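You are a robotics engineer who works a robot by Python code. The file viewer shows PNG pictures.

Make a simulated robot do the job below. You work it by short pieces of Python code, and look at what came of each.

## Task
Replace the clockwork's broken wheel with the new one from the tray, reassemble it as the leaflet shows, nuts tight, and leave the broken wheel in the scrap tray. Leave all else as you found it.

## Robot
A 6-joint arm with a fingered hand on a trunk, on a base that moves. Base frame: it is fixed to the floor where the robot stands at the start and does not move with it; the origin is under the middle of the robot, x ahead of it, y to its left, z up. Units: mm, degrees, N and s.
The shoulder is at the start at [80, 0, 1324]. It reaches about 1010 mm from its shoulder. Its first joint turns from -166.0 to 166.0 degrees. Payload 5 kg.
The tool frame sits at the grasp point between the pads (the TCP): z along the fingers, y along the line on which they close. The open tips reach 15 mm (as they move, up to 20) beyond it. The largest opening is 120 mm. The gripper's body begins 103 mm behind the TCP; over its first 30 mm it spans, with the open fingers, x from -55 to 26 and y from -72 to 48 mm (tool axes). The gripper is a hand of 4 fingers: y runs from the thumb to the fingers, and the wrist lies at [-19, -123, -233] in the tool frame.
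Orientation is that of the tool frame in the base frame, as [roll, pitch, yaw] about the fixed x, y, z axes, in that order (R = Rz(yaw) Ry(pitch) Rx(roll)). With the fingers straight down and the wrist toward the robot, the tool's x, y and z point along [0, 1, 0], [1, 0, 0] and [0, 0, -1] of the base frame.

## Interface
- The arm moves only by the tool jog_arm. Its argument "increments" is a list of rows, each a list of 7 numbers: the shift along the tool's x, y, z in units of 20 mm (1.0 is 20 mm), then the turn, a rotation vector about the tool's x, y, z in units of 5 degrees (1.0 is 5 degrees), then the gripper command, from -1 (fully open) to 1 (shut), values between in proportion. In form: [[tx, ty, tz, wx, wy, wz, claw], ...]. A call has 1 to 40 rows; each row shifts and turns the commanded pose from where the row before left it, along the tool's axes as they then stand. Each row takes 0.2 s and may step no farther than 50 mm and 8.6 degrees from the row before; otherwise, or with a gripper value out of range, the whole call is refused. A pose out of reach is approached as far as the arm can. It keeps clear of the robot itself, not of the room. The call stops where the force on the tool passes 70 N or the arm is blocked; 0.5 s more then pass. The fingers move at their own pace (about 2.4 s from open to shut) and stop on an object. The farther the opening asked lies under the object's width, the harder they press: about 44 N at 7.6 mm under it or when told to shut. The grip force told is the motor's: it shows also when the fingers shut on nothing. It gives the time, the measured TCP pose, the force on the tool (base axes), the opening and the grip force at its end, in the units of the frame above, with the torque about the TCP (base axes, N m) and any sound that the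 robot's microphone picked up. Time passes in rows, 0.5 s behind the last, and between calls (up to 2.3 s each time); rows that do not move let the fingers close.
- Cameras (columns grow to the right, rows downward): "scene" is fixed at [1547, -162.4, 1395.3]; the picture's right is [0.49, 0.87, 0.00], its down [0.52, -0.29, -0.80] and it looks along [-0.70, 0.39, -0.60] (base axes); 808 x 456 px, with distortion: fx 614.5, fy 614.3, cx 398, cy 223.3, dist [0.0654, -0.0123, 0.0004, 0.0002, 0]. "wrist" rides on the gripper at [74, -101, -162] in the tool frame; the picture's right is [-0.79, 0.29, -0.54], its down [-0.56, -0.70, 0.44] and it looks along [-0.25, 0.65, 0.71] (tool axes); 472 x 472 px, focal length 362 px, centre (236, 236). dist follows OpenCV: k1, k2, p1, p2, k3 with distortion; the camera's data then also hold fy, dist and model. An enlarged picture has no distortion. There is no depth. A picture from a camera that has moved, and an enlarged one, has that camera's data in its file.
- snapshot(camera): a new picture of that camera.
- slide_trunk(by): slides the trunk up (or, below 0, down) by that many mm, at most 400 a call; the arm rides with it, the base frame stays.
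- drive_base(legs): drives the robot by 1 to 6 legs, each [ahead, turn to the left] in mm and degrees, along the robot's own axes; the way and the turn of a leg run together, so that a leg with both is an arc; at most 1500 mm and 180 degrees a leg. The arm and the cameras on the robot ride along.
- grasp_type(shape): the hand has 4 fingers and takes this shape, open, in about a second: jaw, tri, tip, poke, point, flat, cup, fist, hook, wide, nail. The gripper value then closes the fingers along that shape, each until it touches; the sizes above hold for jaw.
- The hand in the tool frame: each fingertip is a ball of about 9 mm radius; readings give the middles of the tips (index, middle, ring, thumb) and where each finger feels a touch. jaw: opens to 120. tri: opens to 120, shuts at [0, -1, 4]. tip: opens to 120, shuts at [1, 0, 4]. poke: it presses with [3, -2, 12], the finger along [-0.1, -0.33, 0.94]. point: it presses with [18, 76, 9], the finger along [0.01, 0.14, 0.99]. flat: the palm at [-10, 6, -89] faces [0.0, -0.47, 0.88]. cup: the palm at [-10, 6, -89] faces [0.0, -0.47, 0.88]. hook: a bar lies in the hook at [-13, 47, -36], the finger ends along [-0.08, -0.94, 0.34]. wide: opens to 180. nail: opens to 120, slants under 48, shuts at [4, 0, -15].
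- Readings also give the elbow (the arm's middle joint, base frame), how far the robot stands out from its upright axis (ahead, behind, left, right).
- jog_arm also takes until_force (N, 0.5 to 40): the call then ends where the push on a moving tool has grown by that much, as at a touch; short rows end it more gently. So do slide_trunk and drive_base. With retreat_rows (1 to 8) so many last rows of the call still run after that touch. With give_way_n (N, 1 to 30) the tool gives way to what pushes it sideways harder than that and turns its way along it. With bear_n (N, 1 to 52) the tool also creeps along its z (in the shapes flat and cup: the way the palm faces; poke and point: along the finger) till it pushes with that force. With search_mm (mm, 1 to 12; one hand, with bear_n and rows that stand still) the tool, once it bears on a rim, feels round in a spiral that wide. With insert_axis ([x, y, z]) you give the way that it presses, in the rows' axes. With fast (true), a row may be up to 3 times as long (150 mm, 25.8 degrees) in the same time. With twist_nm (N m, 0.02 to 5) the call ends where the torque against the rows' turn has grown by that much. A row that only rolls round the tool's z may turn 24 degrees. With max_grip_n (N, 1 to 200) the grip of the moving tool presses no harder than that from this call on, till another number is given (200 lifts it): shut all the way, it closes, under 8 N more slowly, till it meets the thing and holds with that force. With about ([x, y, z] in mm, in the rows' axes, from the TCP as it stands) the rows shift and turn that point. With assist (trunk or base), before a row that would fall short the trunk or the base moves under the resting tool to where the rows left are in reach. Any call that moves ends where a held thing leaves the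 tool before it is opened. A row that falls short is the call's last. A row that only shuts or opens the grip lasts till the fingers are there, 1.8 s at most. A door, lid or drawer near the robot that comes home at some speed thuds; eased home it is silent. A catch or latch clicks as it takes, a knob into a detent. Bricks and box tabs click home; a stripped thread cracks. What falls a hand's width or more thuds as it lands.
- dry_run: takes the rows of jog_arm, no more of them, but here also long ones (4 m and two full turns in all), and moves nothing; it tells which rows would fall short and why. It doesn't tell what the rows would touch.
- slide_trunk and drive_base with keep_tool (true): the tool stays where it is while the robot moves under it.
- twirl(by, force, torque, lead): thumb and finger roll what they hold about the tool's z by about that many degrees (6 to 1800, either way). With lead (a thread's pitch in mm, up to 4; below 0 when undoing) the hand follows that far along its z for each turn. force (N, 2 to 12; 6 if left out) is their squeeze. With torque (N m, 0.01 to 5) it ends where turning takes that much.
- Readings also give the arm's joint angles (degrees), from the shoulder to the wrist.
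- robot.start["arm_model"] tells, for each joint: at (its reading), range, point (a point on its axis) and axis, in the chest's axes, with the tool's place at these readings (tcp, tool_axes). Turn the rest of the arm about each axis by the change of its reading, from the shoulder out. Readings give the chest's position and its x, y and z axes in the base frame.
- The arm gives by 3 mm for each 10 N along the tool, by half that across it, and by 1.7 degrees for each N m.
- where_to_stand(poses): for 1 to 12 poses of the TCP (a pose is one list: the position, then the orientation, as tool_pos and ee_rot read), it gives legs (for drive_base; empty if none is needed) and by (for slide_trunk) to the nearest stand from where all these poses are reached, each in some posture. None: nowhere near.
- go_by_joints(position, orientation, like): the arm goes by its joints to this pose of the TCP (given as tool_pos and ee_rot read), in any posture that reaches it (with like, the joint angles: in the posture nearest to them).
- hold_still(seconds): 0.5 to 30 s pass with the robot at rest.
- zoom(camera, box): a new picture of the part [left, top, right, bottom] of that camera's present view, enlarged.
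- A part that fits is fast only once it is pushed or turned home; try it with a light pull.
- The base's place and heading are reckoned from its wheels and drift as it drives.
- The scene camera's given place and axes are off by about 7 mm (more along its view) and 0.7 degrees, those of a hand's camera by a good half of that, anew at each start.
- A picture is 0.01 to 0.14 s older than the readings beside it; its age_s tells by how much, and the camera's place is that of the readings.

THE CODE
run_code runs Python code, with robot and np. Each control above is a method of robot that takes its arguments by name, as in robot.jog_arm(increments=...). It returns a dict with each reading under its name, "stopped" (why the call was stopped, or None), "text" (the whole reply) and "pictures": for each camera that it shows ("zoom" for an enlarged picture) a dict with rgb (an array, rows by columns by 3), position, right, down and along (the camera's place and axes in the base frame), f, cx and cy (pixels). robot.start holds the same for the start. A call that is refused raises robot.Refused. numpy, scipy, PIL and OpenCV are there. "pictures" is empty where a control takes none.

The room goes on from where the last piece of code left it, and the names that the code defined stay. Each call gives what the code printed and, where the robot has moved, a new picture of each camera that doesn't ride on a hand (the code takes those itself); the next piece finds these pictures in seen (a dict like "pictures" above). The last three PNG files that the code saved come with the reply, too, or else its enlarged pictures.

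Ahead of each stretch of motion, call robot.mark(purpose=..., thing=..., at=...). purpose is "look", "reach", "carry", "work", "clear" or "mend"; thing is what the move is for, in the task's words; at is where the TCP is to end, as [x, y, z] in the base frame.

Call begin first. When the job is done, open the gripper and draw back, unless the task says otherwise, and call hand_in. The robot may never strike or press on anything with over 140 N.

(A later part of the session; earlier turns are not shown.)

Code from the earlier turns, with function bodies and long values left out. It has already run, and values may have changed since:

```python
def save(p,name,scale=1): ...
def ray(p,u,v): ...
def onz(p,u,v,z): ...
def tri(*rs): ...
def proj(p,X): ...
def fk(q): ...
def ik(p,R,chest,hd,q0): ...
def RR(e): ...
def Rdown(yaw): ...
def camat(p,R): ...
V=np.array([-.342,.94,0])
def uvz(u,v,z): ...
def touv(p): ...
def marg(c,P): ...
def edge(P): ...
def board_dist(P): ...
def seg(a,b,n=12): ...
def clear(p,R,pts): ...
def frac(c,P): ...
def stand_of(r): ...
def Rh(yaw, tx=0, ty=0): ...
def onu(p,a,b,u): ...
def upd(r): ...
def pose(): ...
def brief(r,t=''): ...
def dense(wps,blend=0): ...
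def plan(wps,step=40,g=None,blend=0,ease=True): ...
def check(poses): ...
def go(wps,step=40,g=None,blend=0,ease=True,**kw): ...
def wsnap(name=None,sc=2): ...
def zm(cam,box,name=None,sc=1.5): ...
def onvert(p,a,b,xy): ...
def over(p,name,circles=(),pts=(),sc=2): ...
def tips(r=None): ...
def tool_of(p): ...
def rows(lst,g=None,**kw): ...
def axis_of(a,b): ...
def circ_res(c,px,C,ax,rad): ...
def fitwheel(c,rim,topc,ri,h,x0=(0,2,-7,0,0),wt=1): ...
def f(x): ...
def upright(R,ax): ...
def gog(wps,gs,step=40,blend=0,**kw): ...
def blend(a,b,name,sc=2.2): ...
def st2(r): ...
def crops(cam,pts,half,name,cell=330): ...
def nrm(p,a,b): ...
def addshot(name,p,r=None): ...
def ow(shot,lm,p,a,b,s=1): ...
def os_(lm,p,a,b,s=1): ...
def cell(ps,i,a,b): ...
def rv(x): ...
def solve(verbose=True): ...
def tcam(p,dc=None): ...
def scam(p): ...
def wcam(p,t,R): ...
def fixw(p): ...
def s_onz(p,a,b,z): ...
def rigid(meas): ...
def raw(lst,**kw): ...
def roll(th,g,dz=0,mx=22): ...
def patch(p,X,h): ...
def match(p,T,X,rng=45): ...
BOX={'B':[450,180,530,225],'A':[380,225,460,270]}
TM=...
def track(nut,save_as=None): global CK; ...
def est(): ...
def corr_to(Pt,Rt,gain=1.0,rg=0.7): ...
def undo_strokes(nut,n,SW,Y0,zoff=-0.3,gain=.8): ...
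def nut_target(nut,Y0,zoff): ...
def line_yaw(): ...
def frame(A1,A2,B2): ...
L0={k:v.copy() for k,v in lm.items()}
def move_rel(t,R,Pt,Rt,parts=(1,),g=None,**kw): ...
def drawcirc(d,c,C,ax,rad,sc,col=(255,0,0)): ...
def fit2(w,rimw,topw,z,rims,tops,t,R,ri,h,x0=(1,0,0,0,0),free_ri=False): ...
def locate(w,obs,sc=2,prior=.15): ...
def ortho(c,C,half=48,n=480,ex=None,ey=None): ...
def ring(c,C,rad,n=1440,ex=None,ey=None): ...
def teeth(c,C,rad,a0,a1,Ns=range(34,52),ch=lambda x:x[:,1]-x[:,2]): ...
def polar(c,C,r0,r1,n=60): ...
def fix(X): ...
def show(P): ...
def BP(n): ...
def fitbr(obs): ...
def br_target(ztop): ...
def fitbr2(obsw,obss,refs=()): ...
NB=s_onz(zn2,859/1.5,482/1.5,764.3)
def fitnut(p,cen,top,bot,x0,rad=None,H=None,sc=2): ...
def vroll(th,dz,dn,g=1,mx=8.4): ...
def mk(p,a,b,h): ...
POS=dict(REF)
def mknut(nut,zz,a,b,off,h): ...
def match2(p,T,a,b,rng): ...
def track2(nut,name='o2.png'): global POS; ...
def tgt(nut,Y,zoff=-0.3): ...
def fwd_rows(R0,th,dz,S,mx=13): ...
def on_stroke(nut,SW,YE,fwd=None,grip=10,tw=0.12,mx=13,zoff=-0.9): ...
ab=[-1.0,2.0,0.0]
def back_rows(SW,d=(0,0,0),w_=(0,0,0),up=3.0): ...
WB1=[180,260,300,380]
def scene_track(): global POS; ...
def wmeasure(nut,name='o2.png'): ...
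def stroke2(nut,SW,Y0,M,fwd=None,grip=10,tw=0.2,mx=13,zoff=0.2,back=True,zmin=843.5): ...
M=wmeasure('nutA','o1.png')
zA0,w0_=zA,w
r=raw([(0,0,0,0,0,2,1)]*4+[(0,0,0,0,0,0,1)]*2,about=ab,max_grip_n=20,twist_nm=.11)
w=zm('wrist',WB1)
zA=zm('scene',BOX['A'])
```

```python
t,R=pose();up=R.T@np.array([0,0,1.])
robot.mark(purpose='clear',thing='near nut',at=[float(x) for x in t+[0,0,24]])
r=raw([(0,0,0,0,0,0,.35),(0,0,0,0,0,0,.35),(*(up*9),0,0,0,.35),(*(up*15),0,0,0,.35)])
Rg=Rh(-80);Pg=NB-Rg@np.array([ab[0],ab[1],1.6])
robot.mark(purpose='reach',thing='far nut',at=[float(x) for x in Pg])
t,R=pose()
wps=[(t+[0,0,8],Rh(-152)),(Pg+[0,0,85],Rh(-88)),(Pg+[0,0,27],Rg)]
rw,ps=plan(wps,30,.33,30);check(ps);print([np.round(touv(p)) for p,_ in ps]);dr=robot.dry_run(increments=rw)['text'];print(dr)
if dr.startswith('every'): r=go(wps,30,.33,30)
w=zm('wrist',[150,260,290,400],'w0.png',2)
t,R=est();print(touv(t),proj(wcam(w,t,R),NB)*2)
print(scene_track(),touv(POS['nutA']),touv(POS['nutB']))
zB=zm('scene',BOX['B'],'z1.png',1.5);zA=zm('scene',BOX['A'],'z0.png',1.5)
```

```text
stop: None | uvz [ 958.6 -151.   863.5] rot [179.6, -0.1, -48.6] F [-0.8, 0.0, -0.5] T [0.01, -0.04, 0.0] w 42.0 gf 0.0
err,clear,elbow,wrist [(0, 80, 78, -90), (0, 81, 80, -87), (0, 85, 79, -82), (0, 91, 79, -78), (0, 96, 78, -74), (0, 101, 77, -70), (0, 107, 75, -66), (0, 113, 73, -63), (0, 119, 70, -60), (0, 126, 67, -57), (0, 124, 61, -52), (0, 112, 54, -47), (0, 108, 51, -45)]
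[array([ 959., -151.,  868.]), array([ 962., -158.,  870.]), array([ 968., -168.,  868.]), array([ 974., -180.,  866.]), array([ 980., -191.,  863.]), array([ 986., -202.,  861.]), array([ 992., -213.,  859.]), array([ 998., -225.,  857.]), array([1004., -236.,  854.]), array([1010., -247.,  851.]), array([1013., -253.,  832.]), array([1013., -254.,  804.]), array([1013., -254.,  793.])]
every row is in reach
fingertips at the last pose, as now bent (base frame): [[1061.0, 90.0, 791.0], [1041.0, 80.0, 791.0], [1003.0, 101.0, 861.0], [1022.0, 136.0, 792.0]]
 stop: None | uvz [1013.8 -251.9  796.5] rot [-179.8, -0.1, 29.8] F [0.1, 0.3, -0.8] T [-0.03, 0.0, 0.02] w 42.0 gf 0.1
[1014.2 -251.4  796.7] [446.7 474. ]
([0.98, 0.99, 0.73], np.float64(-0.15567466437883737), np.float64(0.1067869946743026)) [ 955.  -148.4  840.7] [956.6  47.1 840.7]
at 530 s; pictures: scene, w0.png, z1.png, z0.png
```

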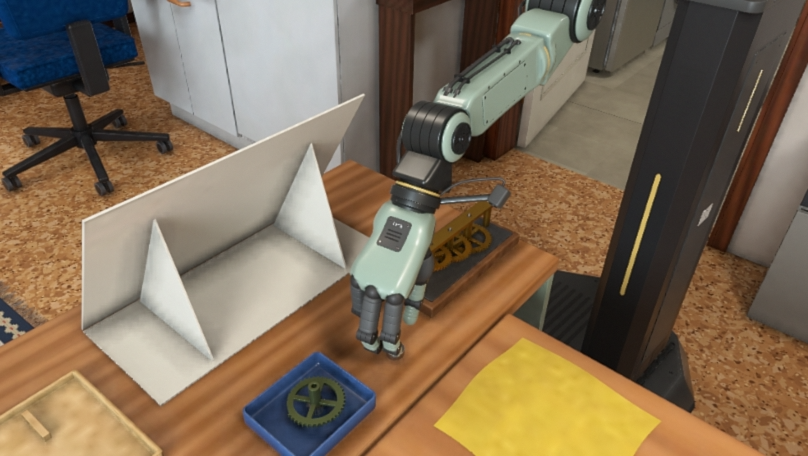

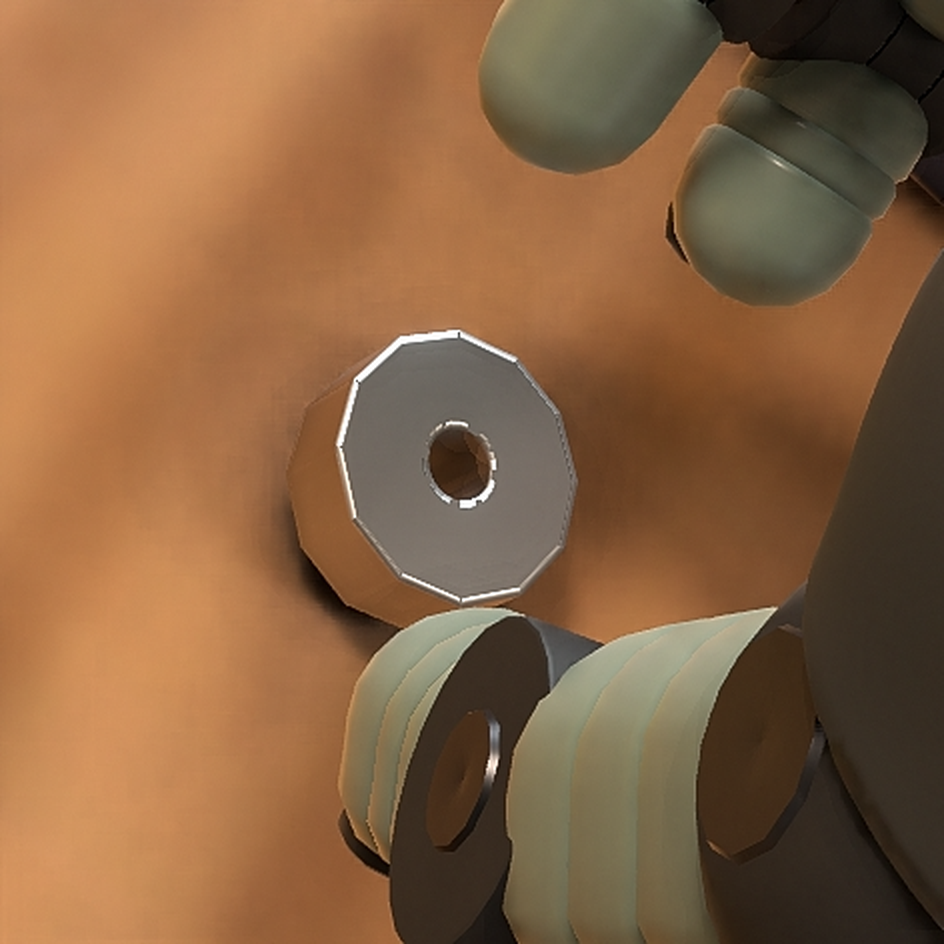

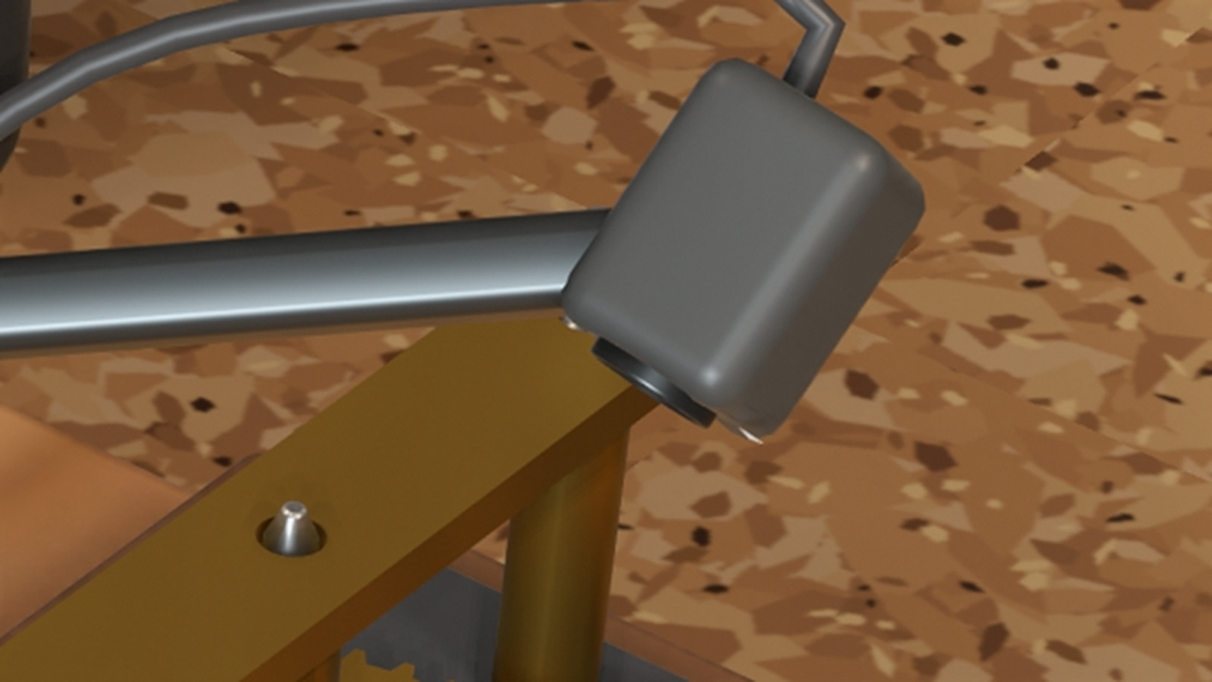

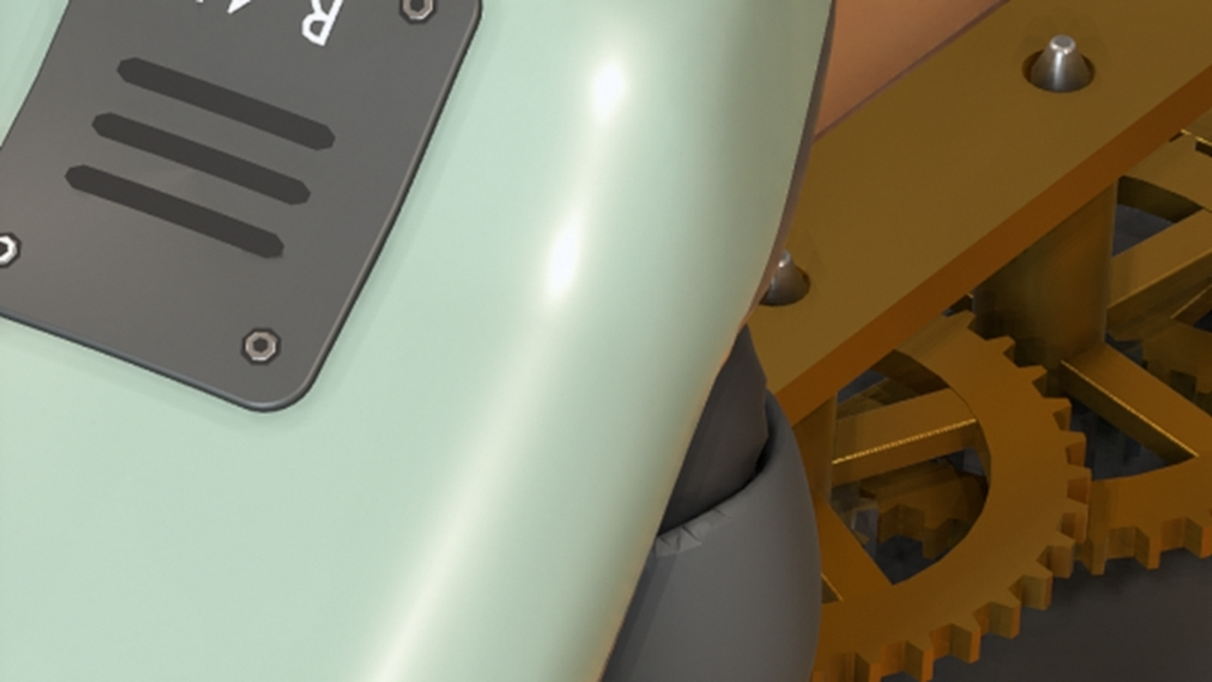

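```python
t,R=locate(w,[(NB,(460,464))])
lst=move_rel(t,R,Pg,Rg,parts=([.7,.7,.32],[.3,.3,.3],[0,0,.22],[0,0,.1],[0,0,.06]),g=.33)
r=raw(lst,until_force=3)
t,R=est();h=R.T@(NB-t);print('nut in tool',h,r.get('touch'))
w=zm('wrist',WB1,'w1.png',2)
if not r['stopped'] and not r.get('touch') and np.linalg.norm(h[:2]-ab[:2])<2.8 and h[2]<2.8:
    r=raw([(0,0,0,0,0,0,1),(0,0,0,0,0,0,1)],max_grip_n=10)
    print(r.get('touch'),r['fingertips'],r.get('mean force'))
w=zm('wrist',WB1,'w0.png',2);z=zm('scene',[358,318,433,373],'z0.png',1.5)
```

```text
locate [ 0.4  1.2 -0.8] [0. 0. 0.] res [-0. -0. -0.]
 stop: None | uvz [1012.  -255.2  764.9] rot [-179.8, -0.1, 29.7] F [0.7, -0.5, 0.4] T [0.03, 0.01, 0.02] w 41.9 gf 0.0
nut in tool [-0.1  0.3  0.5] [None, None, None, [5.4, -34.5, 15.0]]
at 532 s; pictures: scene, w1.png, w0.png, z0.png
```

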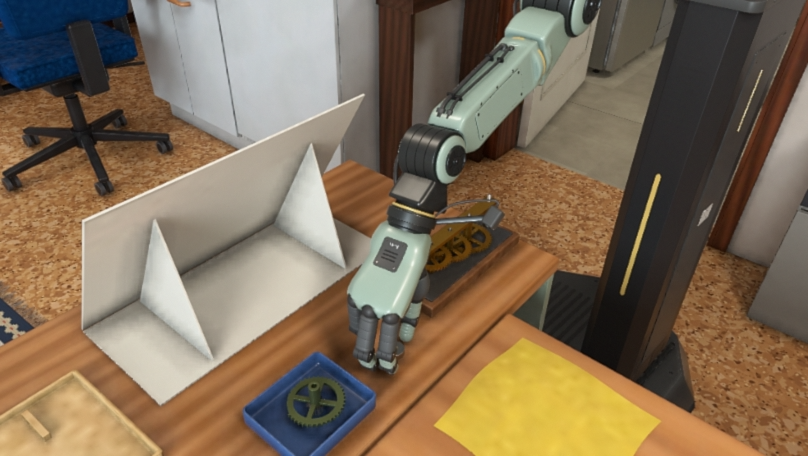

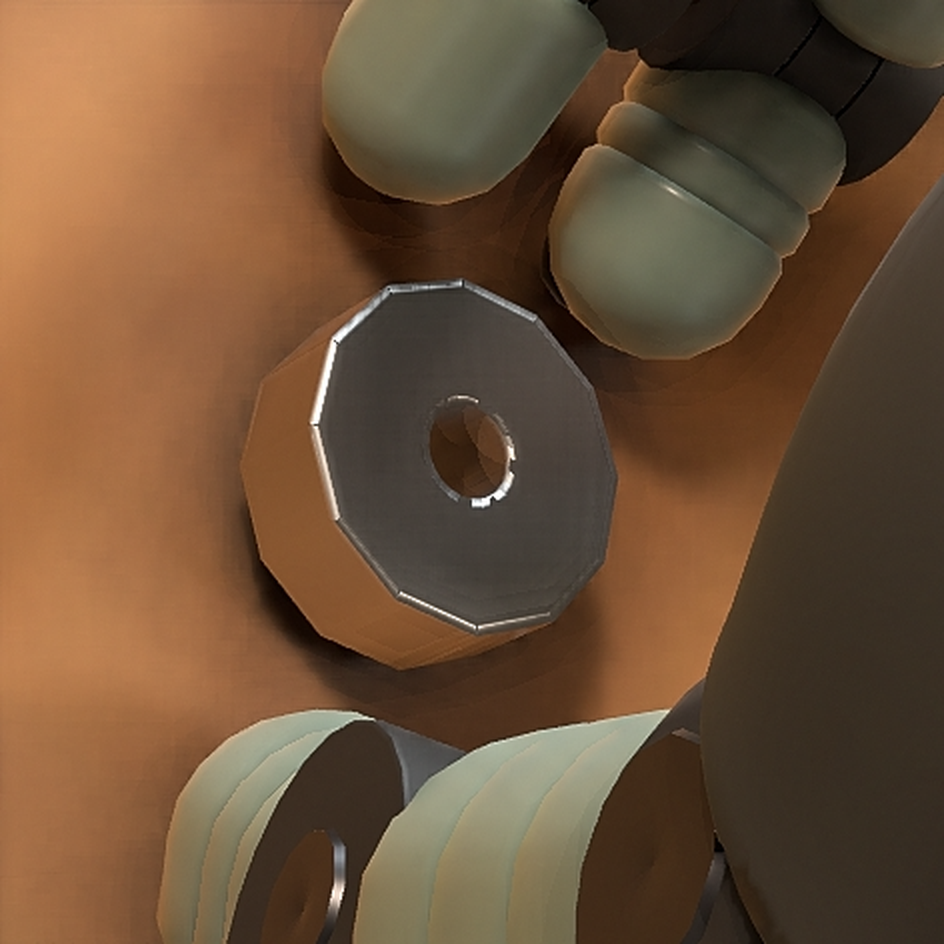

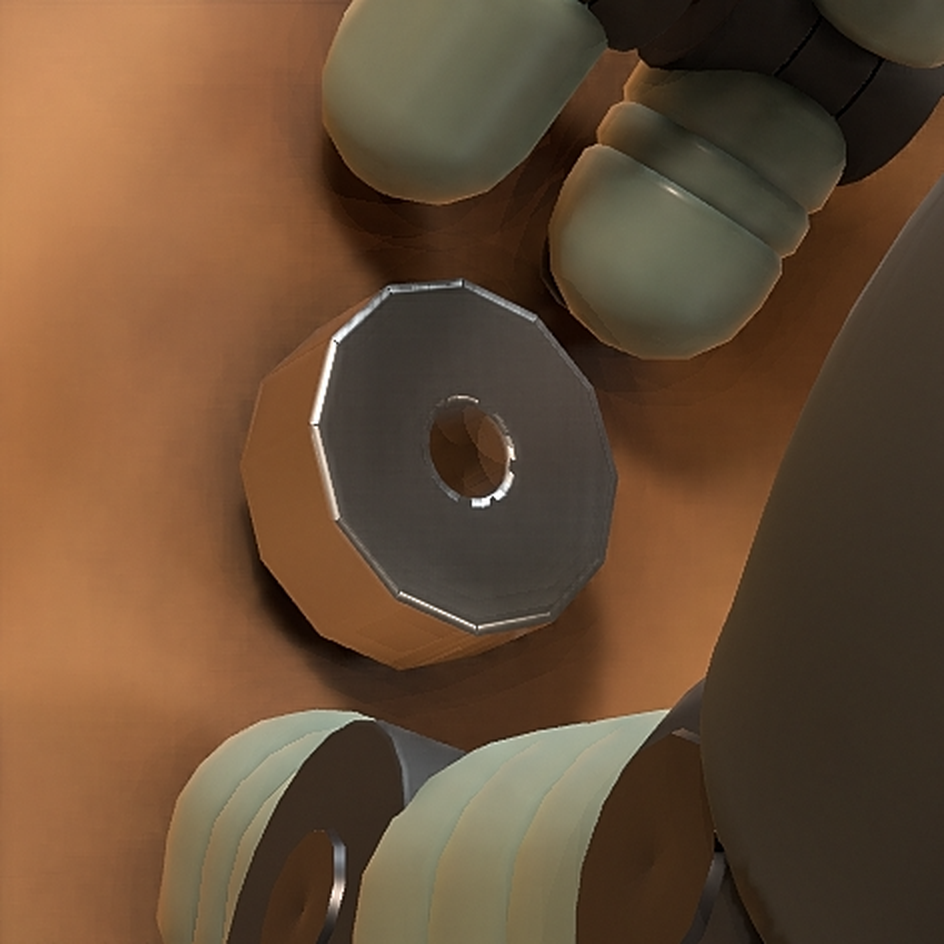

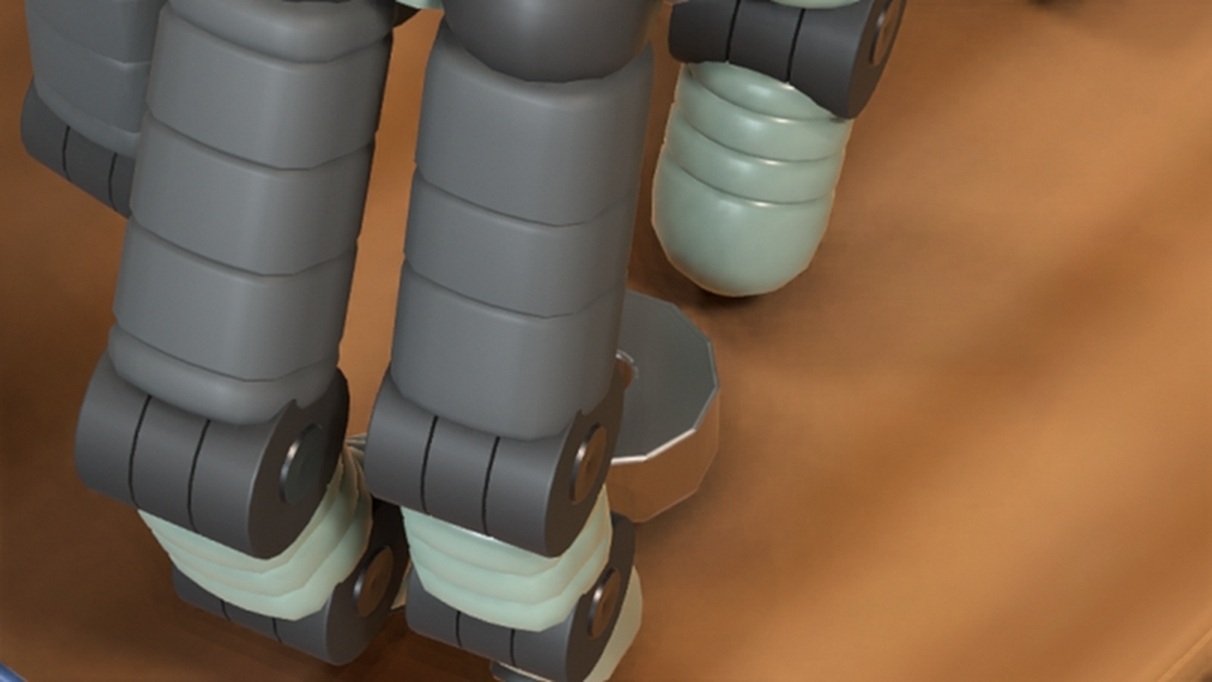

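```python
r=raw([(0.3,0,-1.1,0,0,0,.33),(0,0,0,0,0,0,1),(0,0,0,0,0,0,1)],max_grip_n=10)
print(r.get('touch'),r['fingertips'],r.get('mean force'))
w=zm('wrist',WB1,'w0.png',2)
YB=-22
P=np.r_[POS['nutB'][:2],846]
check([(P+[0,0,h],Rh(y)) for h,y in ((26,-22),(0,-22),(0,-60),(0,-100),(0,-140),(0,-180),(-4,-180),(3,-180))])
```

```text
stop: None | uvz [1012.2 -254.6  767. ] rot [-179.8, -0.1, 29.7] F [-0.1, -0.2, 0.6] T [-0.01, 0.0, 0.02] w 19.6 gf 7.3
[[6.8, 11.7, 4.8], [-6.9, 10.9, 4.4], None, [2.3, -11.4, 2.7]] [[11.0, 18.8, 5.2], [-11.1, 16.8, 3.9], [-32.3, -8.7, -70.1], [1.3, -19.0, 3.2]] [-0.48, -0.28, 0.54]
err,clear,elbow,wrist [(0, 113, 107, -101), (0, 110, 103, -98), (0, 127, 114, -76), (0, 133, 118, -66), (0, 143, 113, -87), (0, 151, 101, -112), (0, 153, 101, -111), (0, 150, 102, -112)]
at 534 s; pictures: scene, w0.png
```

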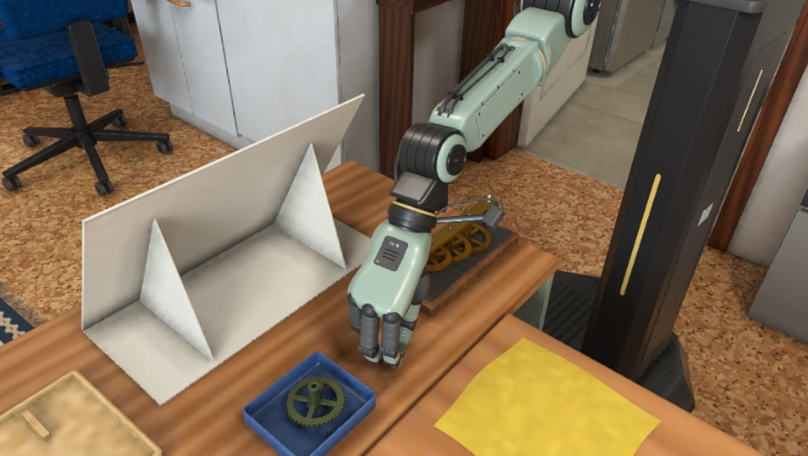

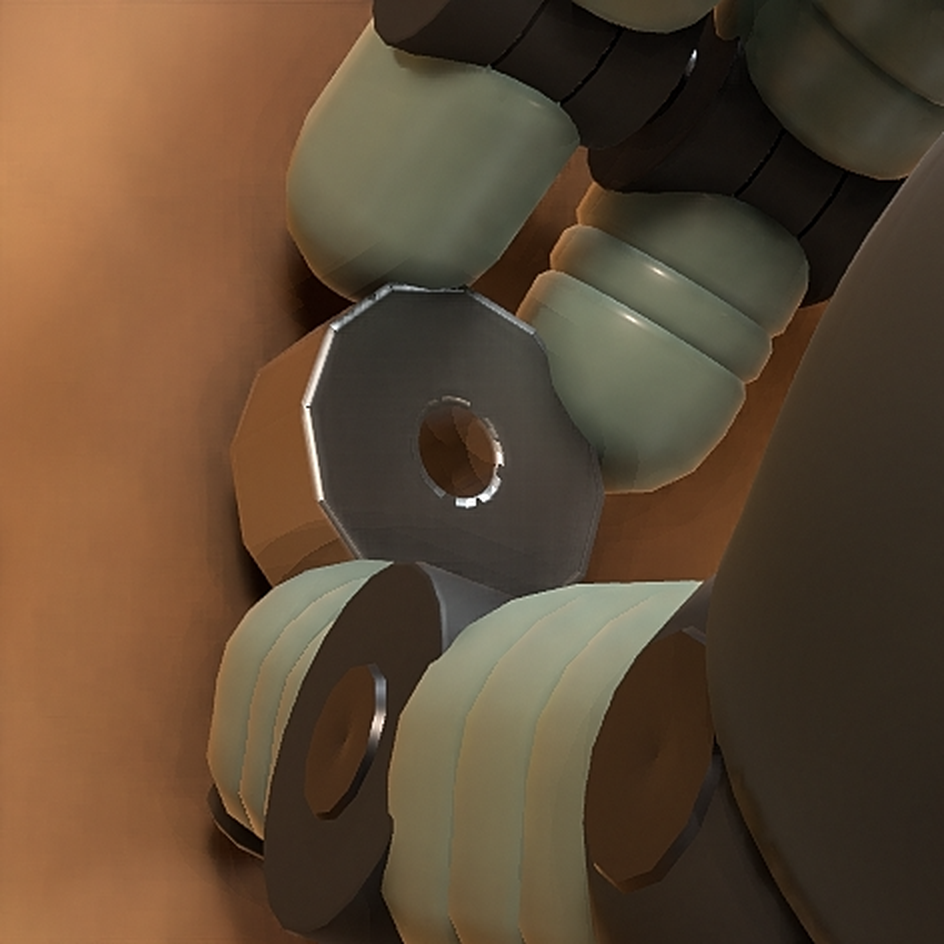

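```python
W_NUT0=w
Rn=Rh(YB,-1.3);NT=np.array([-.3,1.8,1.6])
Pn=np.r_[POS['nutB'][:2],844.3]-Rn@NT
robot.mark(purpose='carry',thing='far nut',at=[float(x) for x in Pn])
t0,R0=pose()
wps=[(t0+[0,0,70],R0),(uvz(1000,-120,872),Rh(-66,-1)),(Pn+[0,0,27],Rn),(Pn+[0,0,17],Rn)]
rw,ps=plan(wps,30,1,30);check(ps);print([np.round(touv(p)) for p,_ in ps]);dr=robot.dry_run(increments=rw)['text'];print(dr)
if dr.startswith('every'): r=go(wps,30,1,30);print(r.get('touch'))
w=zm('wrist',WB1,'w0.png',2);z=zm('scene',[440,165,530,235],'z0.png',1.5);wf=zm('wrist',[60,100,400,440],'w1.png',2)
print(scene_track())
```

```text
err,clear,elbow,wrist [(0, 106, 47, -42), (0, 110, 55, -49), (0, 112, 65, -55), (0, 106, 73, -60), (0, 100, 81, -63), (0, 96, 87, -67), (0, 94, 93, -70), (0, 89, 97, -74), (0, 84, 100, -78), (0, 85, 102, -83), (0, 90, 104, -89), (0, 99, 105, -95), (0, 109, 106, -100), (0, 111, 105, -100)]
[array([1012., -255.,  782.]), array([1012., -254.,  812.]), array([1011., -241.,  837.]), array([1009., -213.,  848.]), array([1006., -185.,  855.]), array([1004., -156.,  863.]), array([1000., -127.,  869.]), array([995., -98., 872.]), array([987., -69., 872.]), array([979., -41., 872.]), array([971., -12., 873.]), array([964.,  16., 873.]), array([956.,  43., 871.]), array([955.,  48., 863.])]
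every row is in reach
fingertips at the last pose, as now bent (base frame): [[897.0, 381.0, 856.0], [895.0, 360.0, 857.0], [867.0, 339.0, 931.0], [859.0, 373.0, 857.0]]
 stop: None | uvz [949.7  48.9 858.9] rot [178.5, 0.2, 88.2] F [0.2, -0.4, 0.2] T [-0.01, -0.03, 0.01] w 16.3 gf 6.7
[[6.8, 11.9, 5.1], [-8.3, 10.5, 5.0], None, [0.6, -11.2, 3.7]]
([0.98, 0.98, 0.79], np.float64(-0.14800038771858812), np.float64(0.0854439782499321))
at 537 s; pictures: scene, w0.png, z0.png, w1.png
```

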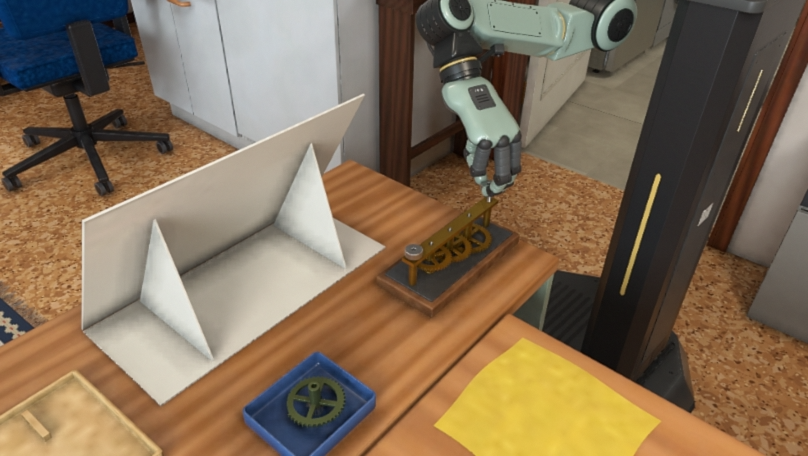

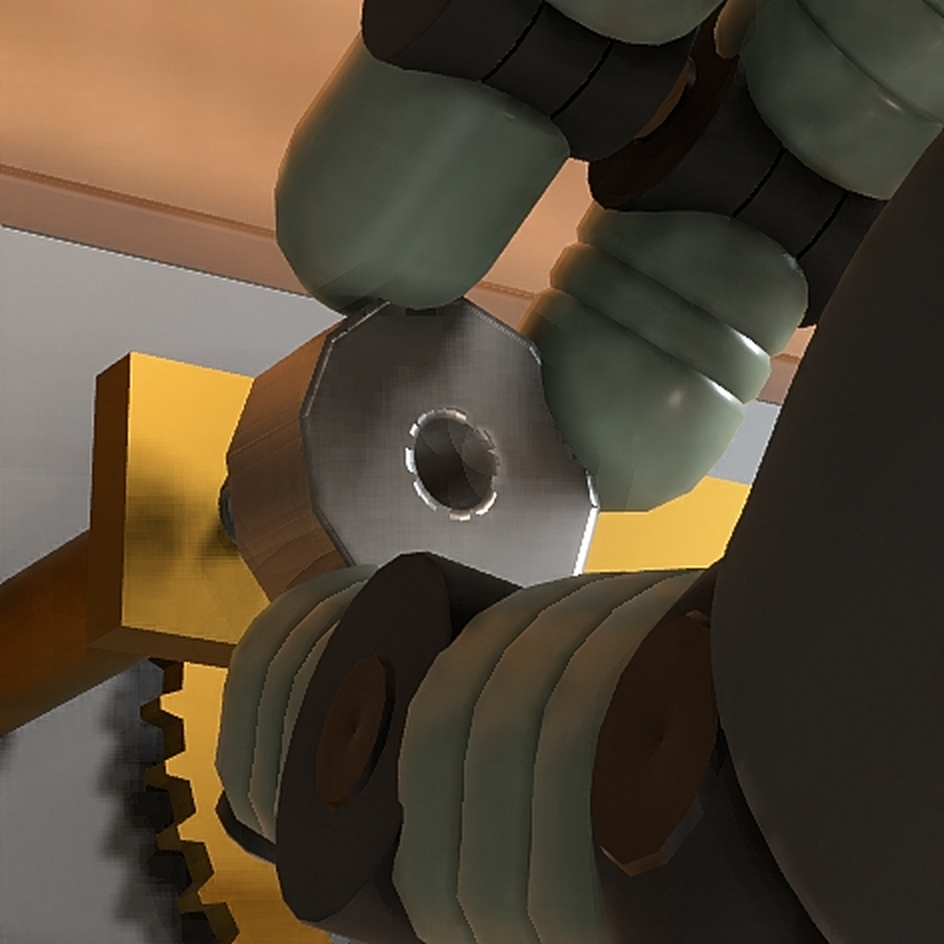

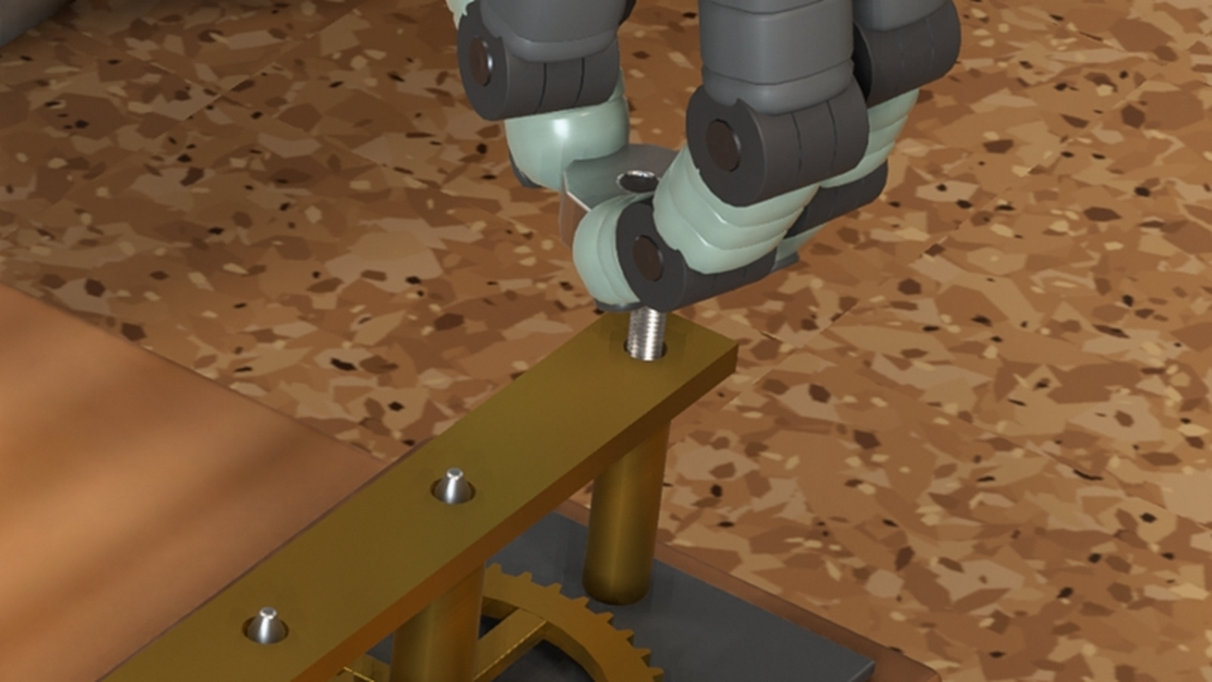

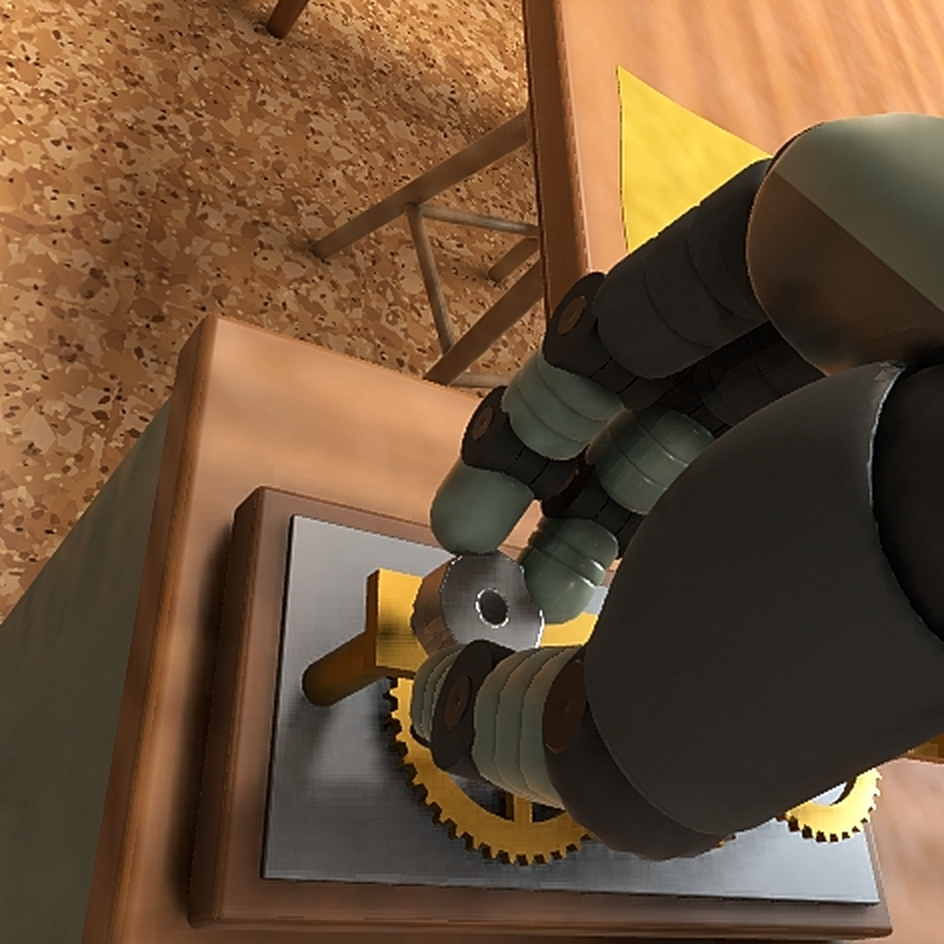

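```python
zB=zm('scene',[470,185,510,215],'z1.png',1.5)
Bp=s_onz(z,737/1.5,341/1.5,826.6);print('B+',touv(Bp),'stud',touv(POS['nutB']),'p3',touv(s_onz(z,455/1.5,472/1.5,829.5)),touv(POS['p3']))
eb=POS['nutB']-POS['nutA'];eb[2]=0;eb/=np.linalg.norm(eb);nb=np.cross([0,0,1],eb)
Bm=Bp+22*nb
t,R=locate(w,[(Bp,(131,352)),(Bm,(123,626))],prior=.15)
T,e=tri(ray(wcam(w,t,R),453/2,464/2),ray(scam(z),638/1.5,181/1.5));print('nut top',touv(T),e,'tool',R.T@(T-t),'t',touv(t))
x2,e_=fitnut(w,(453,464),[(-k,q) for k,q in ((0,(329,338)),(1,(303,415)),(2,(316,508)),(-2,(465,298)),(-3,(538,346)),(-5,(598,508)))],[(-k,q) for k,q in ((0,(253,378)),(1,(226,456)),(2,(237,543)))],NT,12.8,10.2);print(np.round(x2,2),e_)
zA=zm('scene',BOX['A'],'z0.png',1.5)
a,b,s=match(zA,TM['nutA'],POS['nutA'],22);print('near nut vs original seat',s,touv(onvert(scam(zA),a,b,POS['nutA'])),touv(POS['nutA']),L0['nutA'][2])
```

```text
B+ [967.6  58.8 826.6] stud [956.6  47.  840.7] p3 [955.8  -8.2 829.5] [956.   -8.5 829.5]
locate [ 0.5 -0.5  0.4] [-0.  0.  0.] res [ 0.  0. -0. -0. -0.  0.]
nut top [950.7  48.5 856.6] [0.1, 0.1] tool [0.  1.1 2.6] t [949.6  48.9 859.1]
[ 0.3  0.9  2.1  1.6 -0.4 14.2 12.8 10.2] 0.26
near nut vs original seat 0.859734058380127 [ 955.1 -148.4  840.9] [ 955.  -148.5  840.7] 840.6970688960737
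at 537 s; pictures: z1.png, z0.png
```

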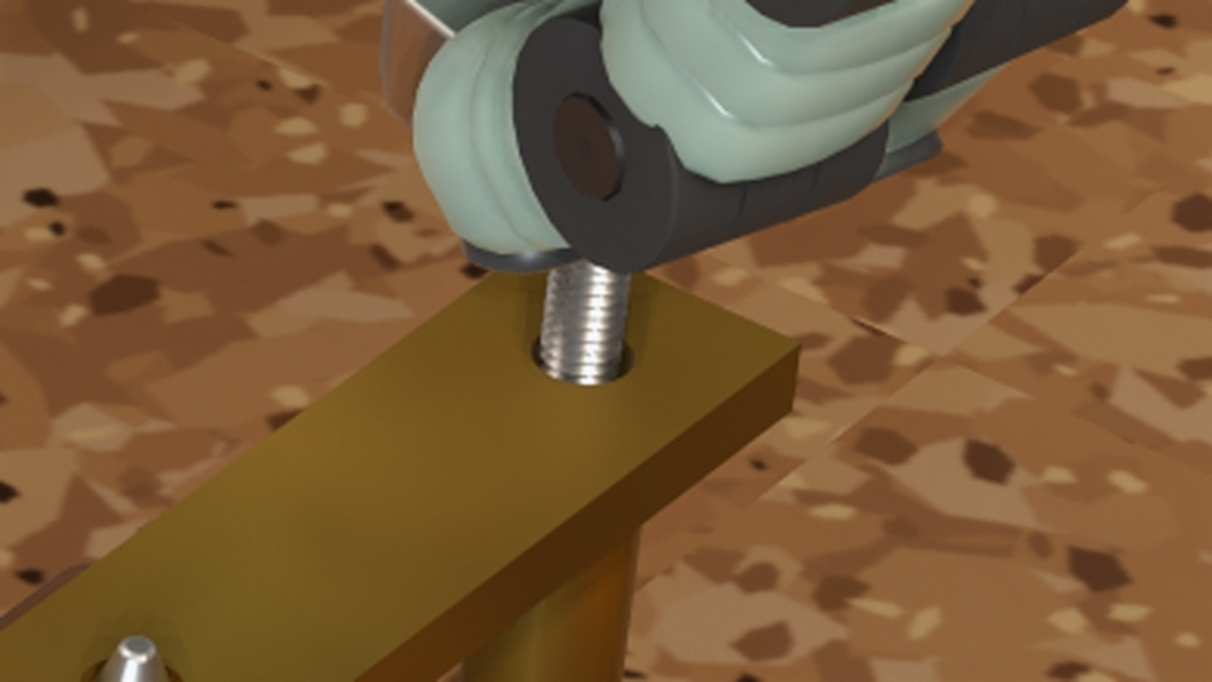

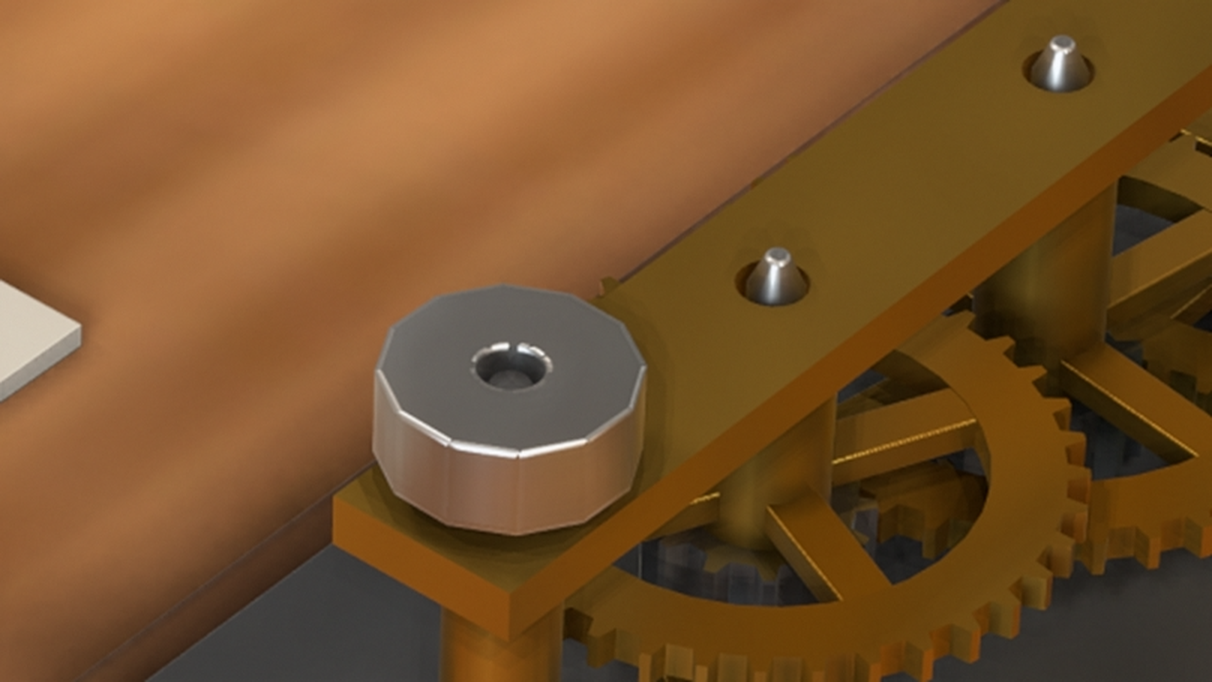

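```python
NT=R.T@(T-t);NAX=axis_of(.8,-.2)
SBn=POS['nutB']+0.15*V
Rt=upright(Rh(YB),NAX);Pt=np.r_[SBn[:2],855.6]-Rt@NT
lst=move_rel(t,R,Pt,Rt,parts=(.55,.45),g=1);print(np.round(lst,2))
r=raw(lst);print(r.get('touch'))
w=zm('wrist',WB1,'w0.png',2);z=zm('scene',[440,165,530,235],'z0.png',1.5)
```

```text
[[ 0.5  3.3  0.6  1.3 -0.7  0.2  1. ]
 [ 0.4  2.7  0.4  0.   0.   0.   1. ]]
 stop: None | uvz [955.2  47.6 858.8] rot [-180.0, 0.9, 88.1] F [-0.7, 0.8, -0.2] T [0.01, 0.01, -0.02] w 15.9 gf 8.8
[[7.0, 11.9, 4.5], [-8.3, 10.0, 5.7], None, [1.6, -11.1, 4.0]]
at 538 s; pictures: scene, w0.png, z0.png
```

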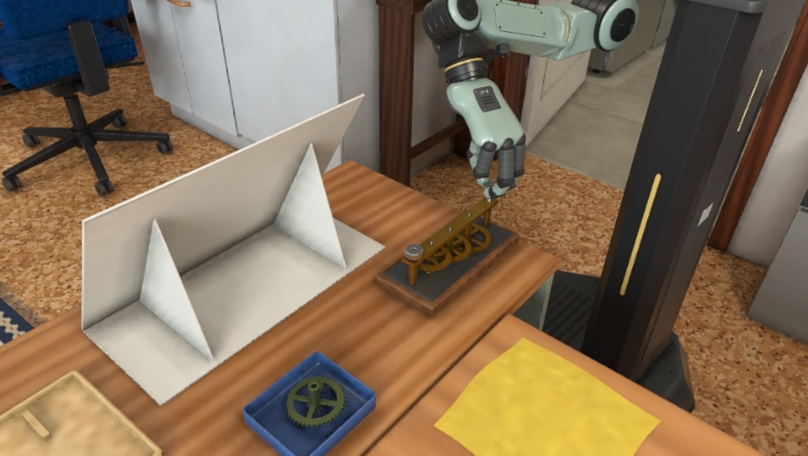

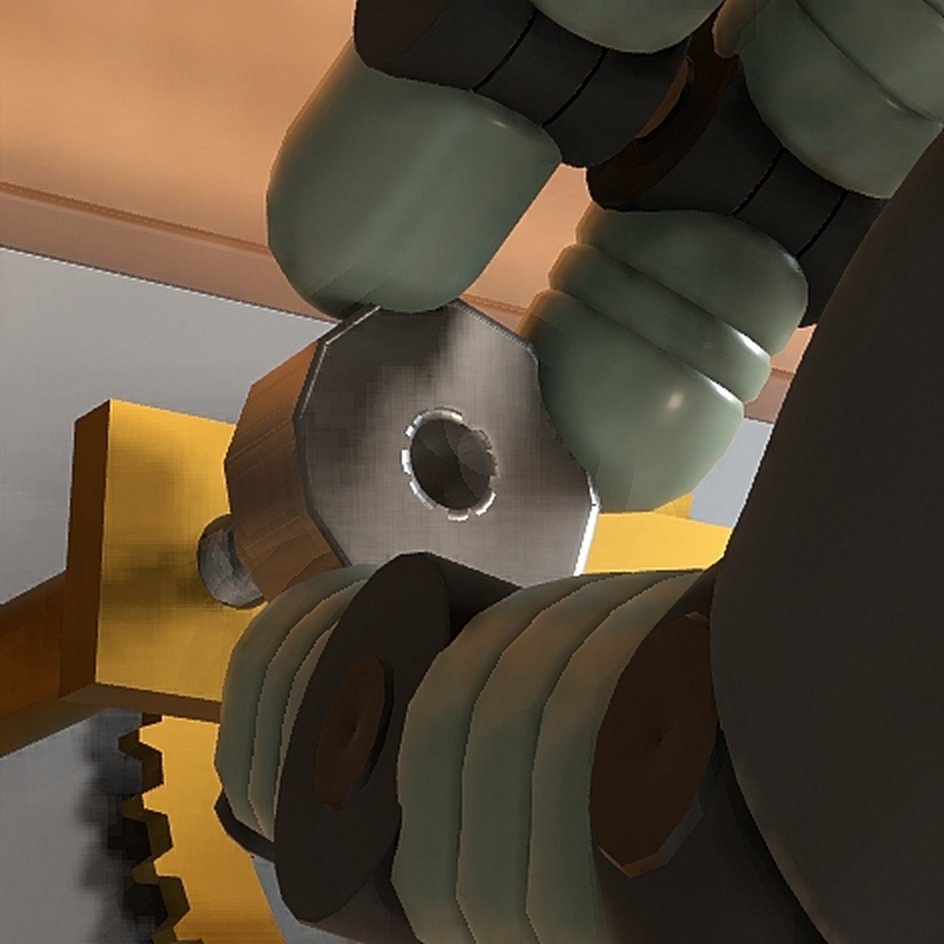

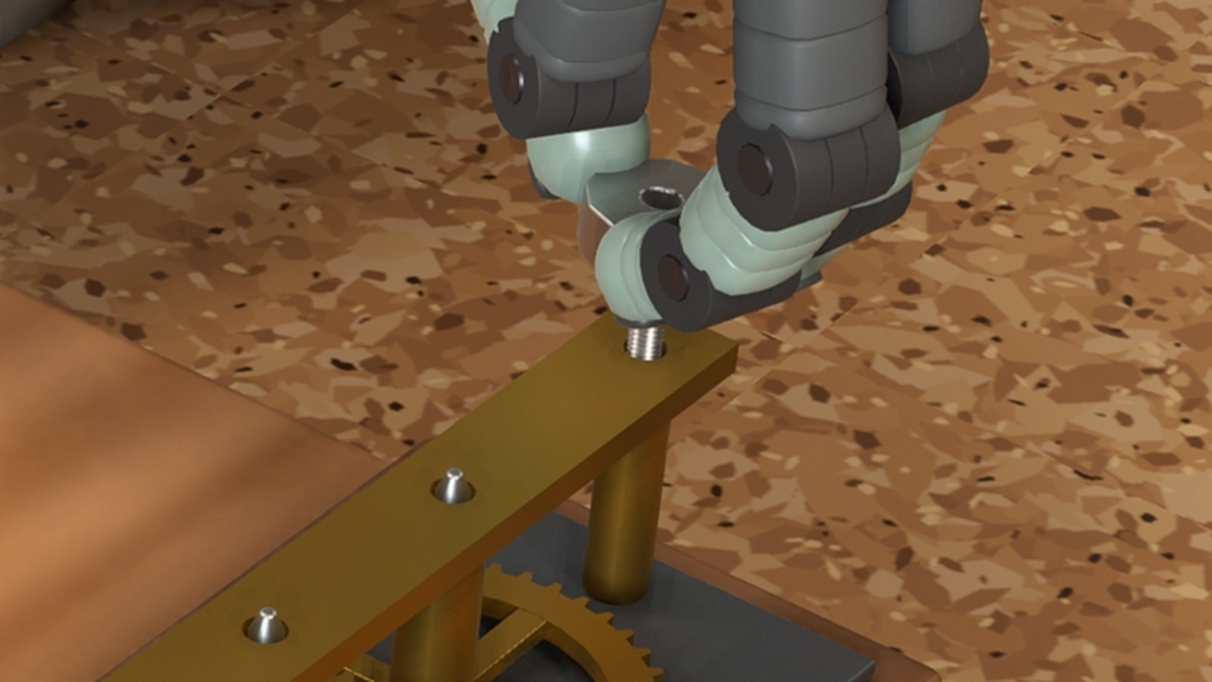

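```python
t,R=locate(w,[(Bp,(110,400)),(Bm,(96,683))],prior=.15)
T,e=tri(ray(wcam(w,t,R),451/2,464/2),ray(scam(z),661/1.5,198/1.5));print('nut top',touv(T),e,'tool',R.T@(T-t),'stud',touv(SBn))
NT=R.T@(T-t);Pt=np.r_[SBn[:2],844.3-2.0]-R@NT
if np.linalg.norm((T-SBn)[:2])<2.5:
    lst=move_rel(t,R,Pt,R,parts=([.7,.7,.08],[.3,.3,.1],[0,0,.11],[0,0,.11],[0,0,.13],[0,0,.13],[0,0,.1],[0,0,.08],[0,0,.08],[0,0,.08]),g=1);print(np.round(lst[:2],2))
    r=raw(lst,until_force=2.2);print(r.get('touch'),r.get('sound'))
w=zm('wrist',WB1,'w0.png',2);z=zm('scene',[440,165,530,235],'z0.png',1.5)
```

```text
locate [-0.4 -1.2  0.6] [-0. -0.  0.] res [ 0.  0. -0. -0.  0. -0.]
nut top [956.2  46.8 856.4] [0.1, 0.1] tool [0.3 1.2 2.7] stud [956.6  47.1 840.7]
[[ 0.3  0.1  1.1 -0.   0.   0.   1. ]
 [ 0.2  0.1  1.4  0.   0.   0.   1. ]]
 stop: stopped in row 6: the force on the tool changed by as much as was asked; the commanded pose now lies on the row's line, as far along as the tool got | uvz [957.3  47.6 853.7] rot [-180.0, 0.9, 88.1] F [0.6, -0.1, 0.2] T [0.01, -0.01, 0.02] w 16.7 gf 9.6
[[7.2, 11.9, 3.3], [-7.7, 10.5, 4.4], None, [1.0, -11.2, 2.5]] None
at 540 s; pictures: scene, w0.png, z0.png
```

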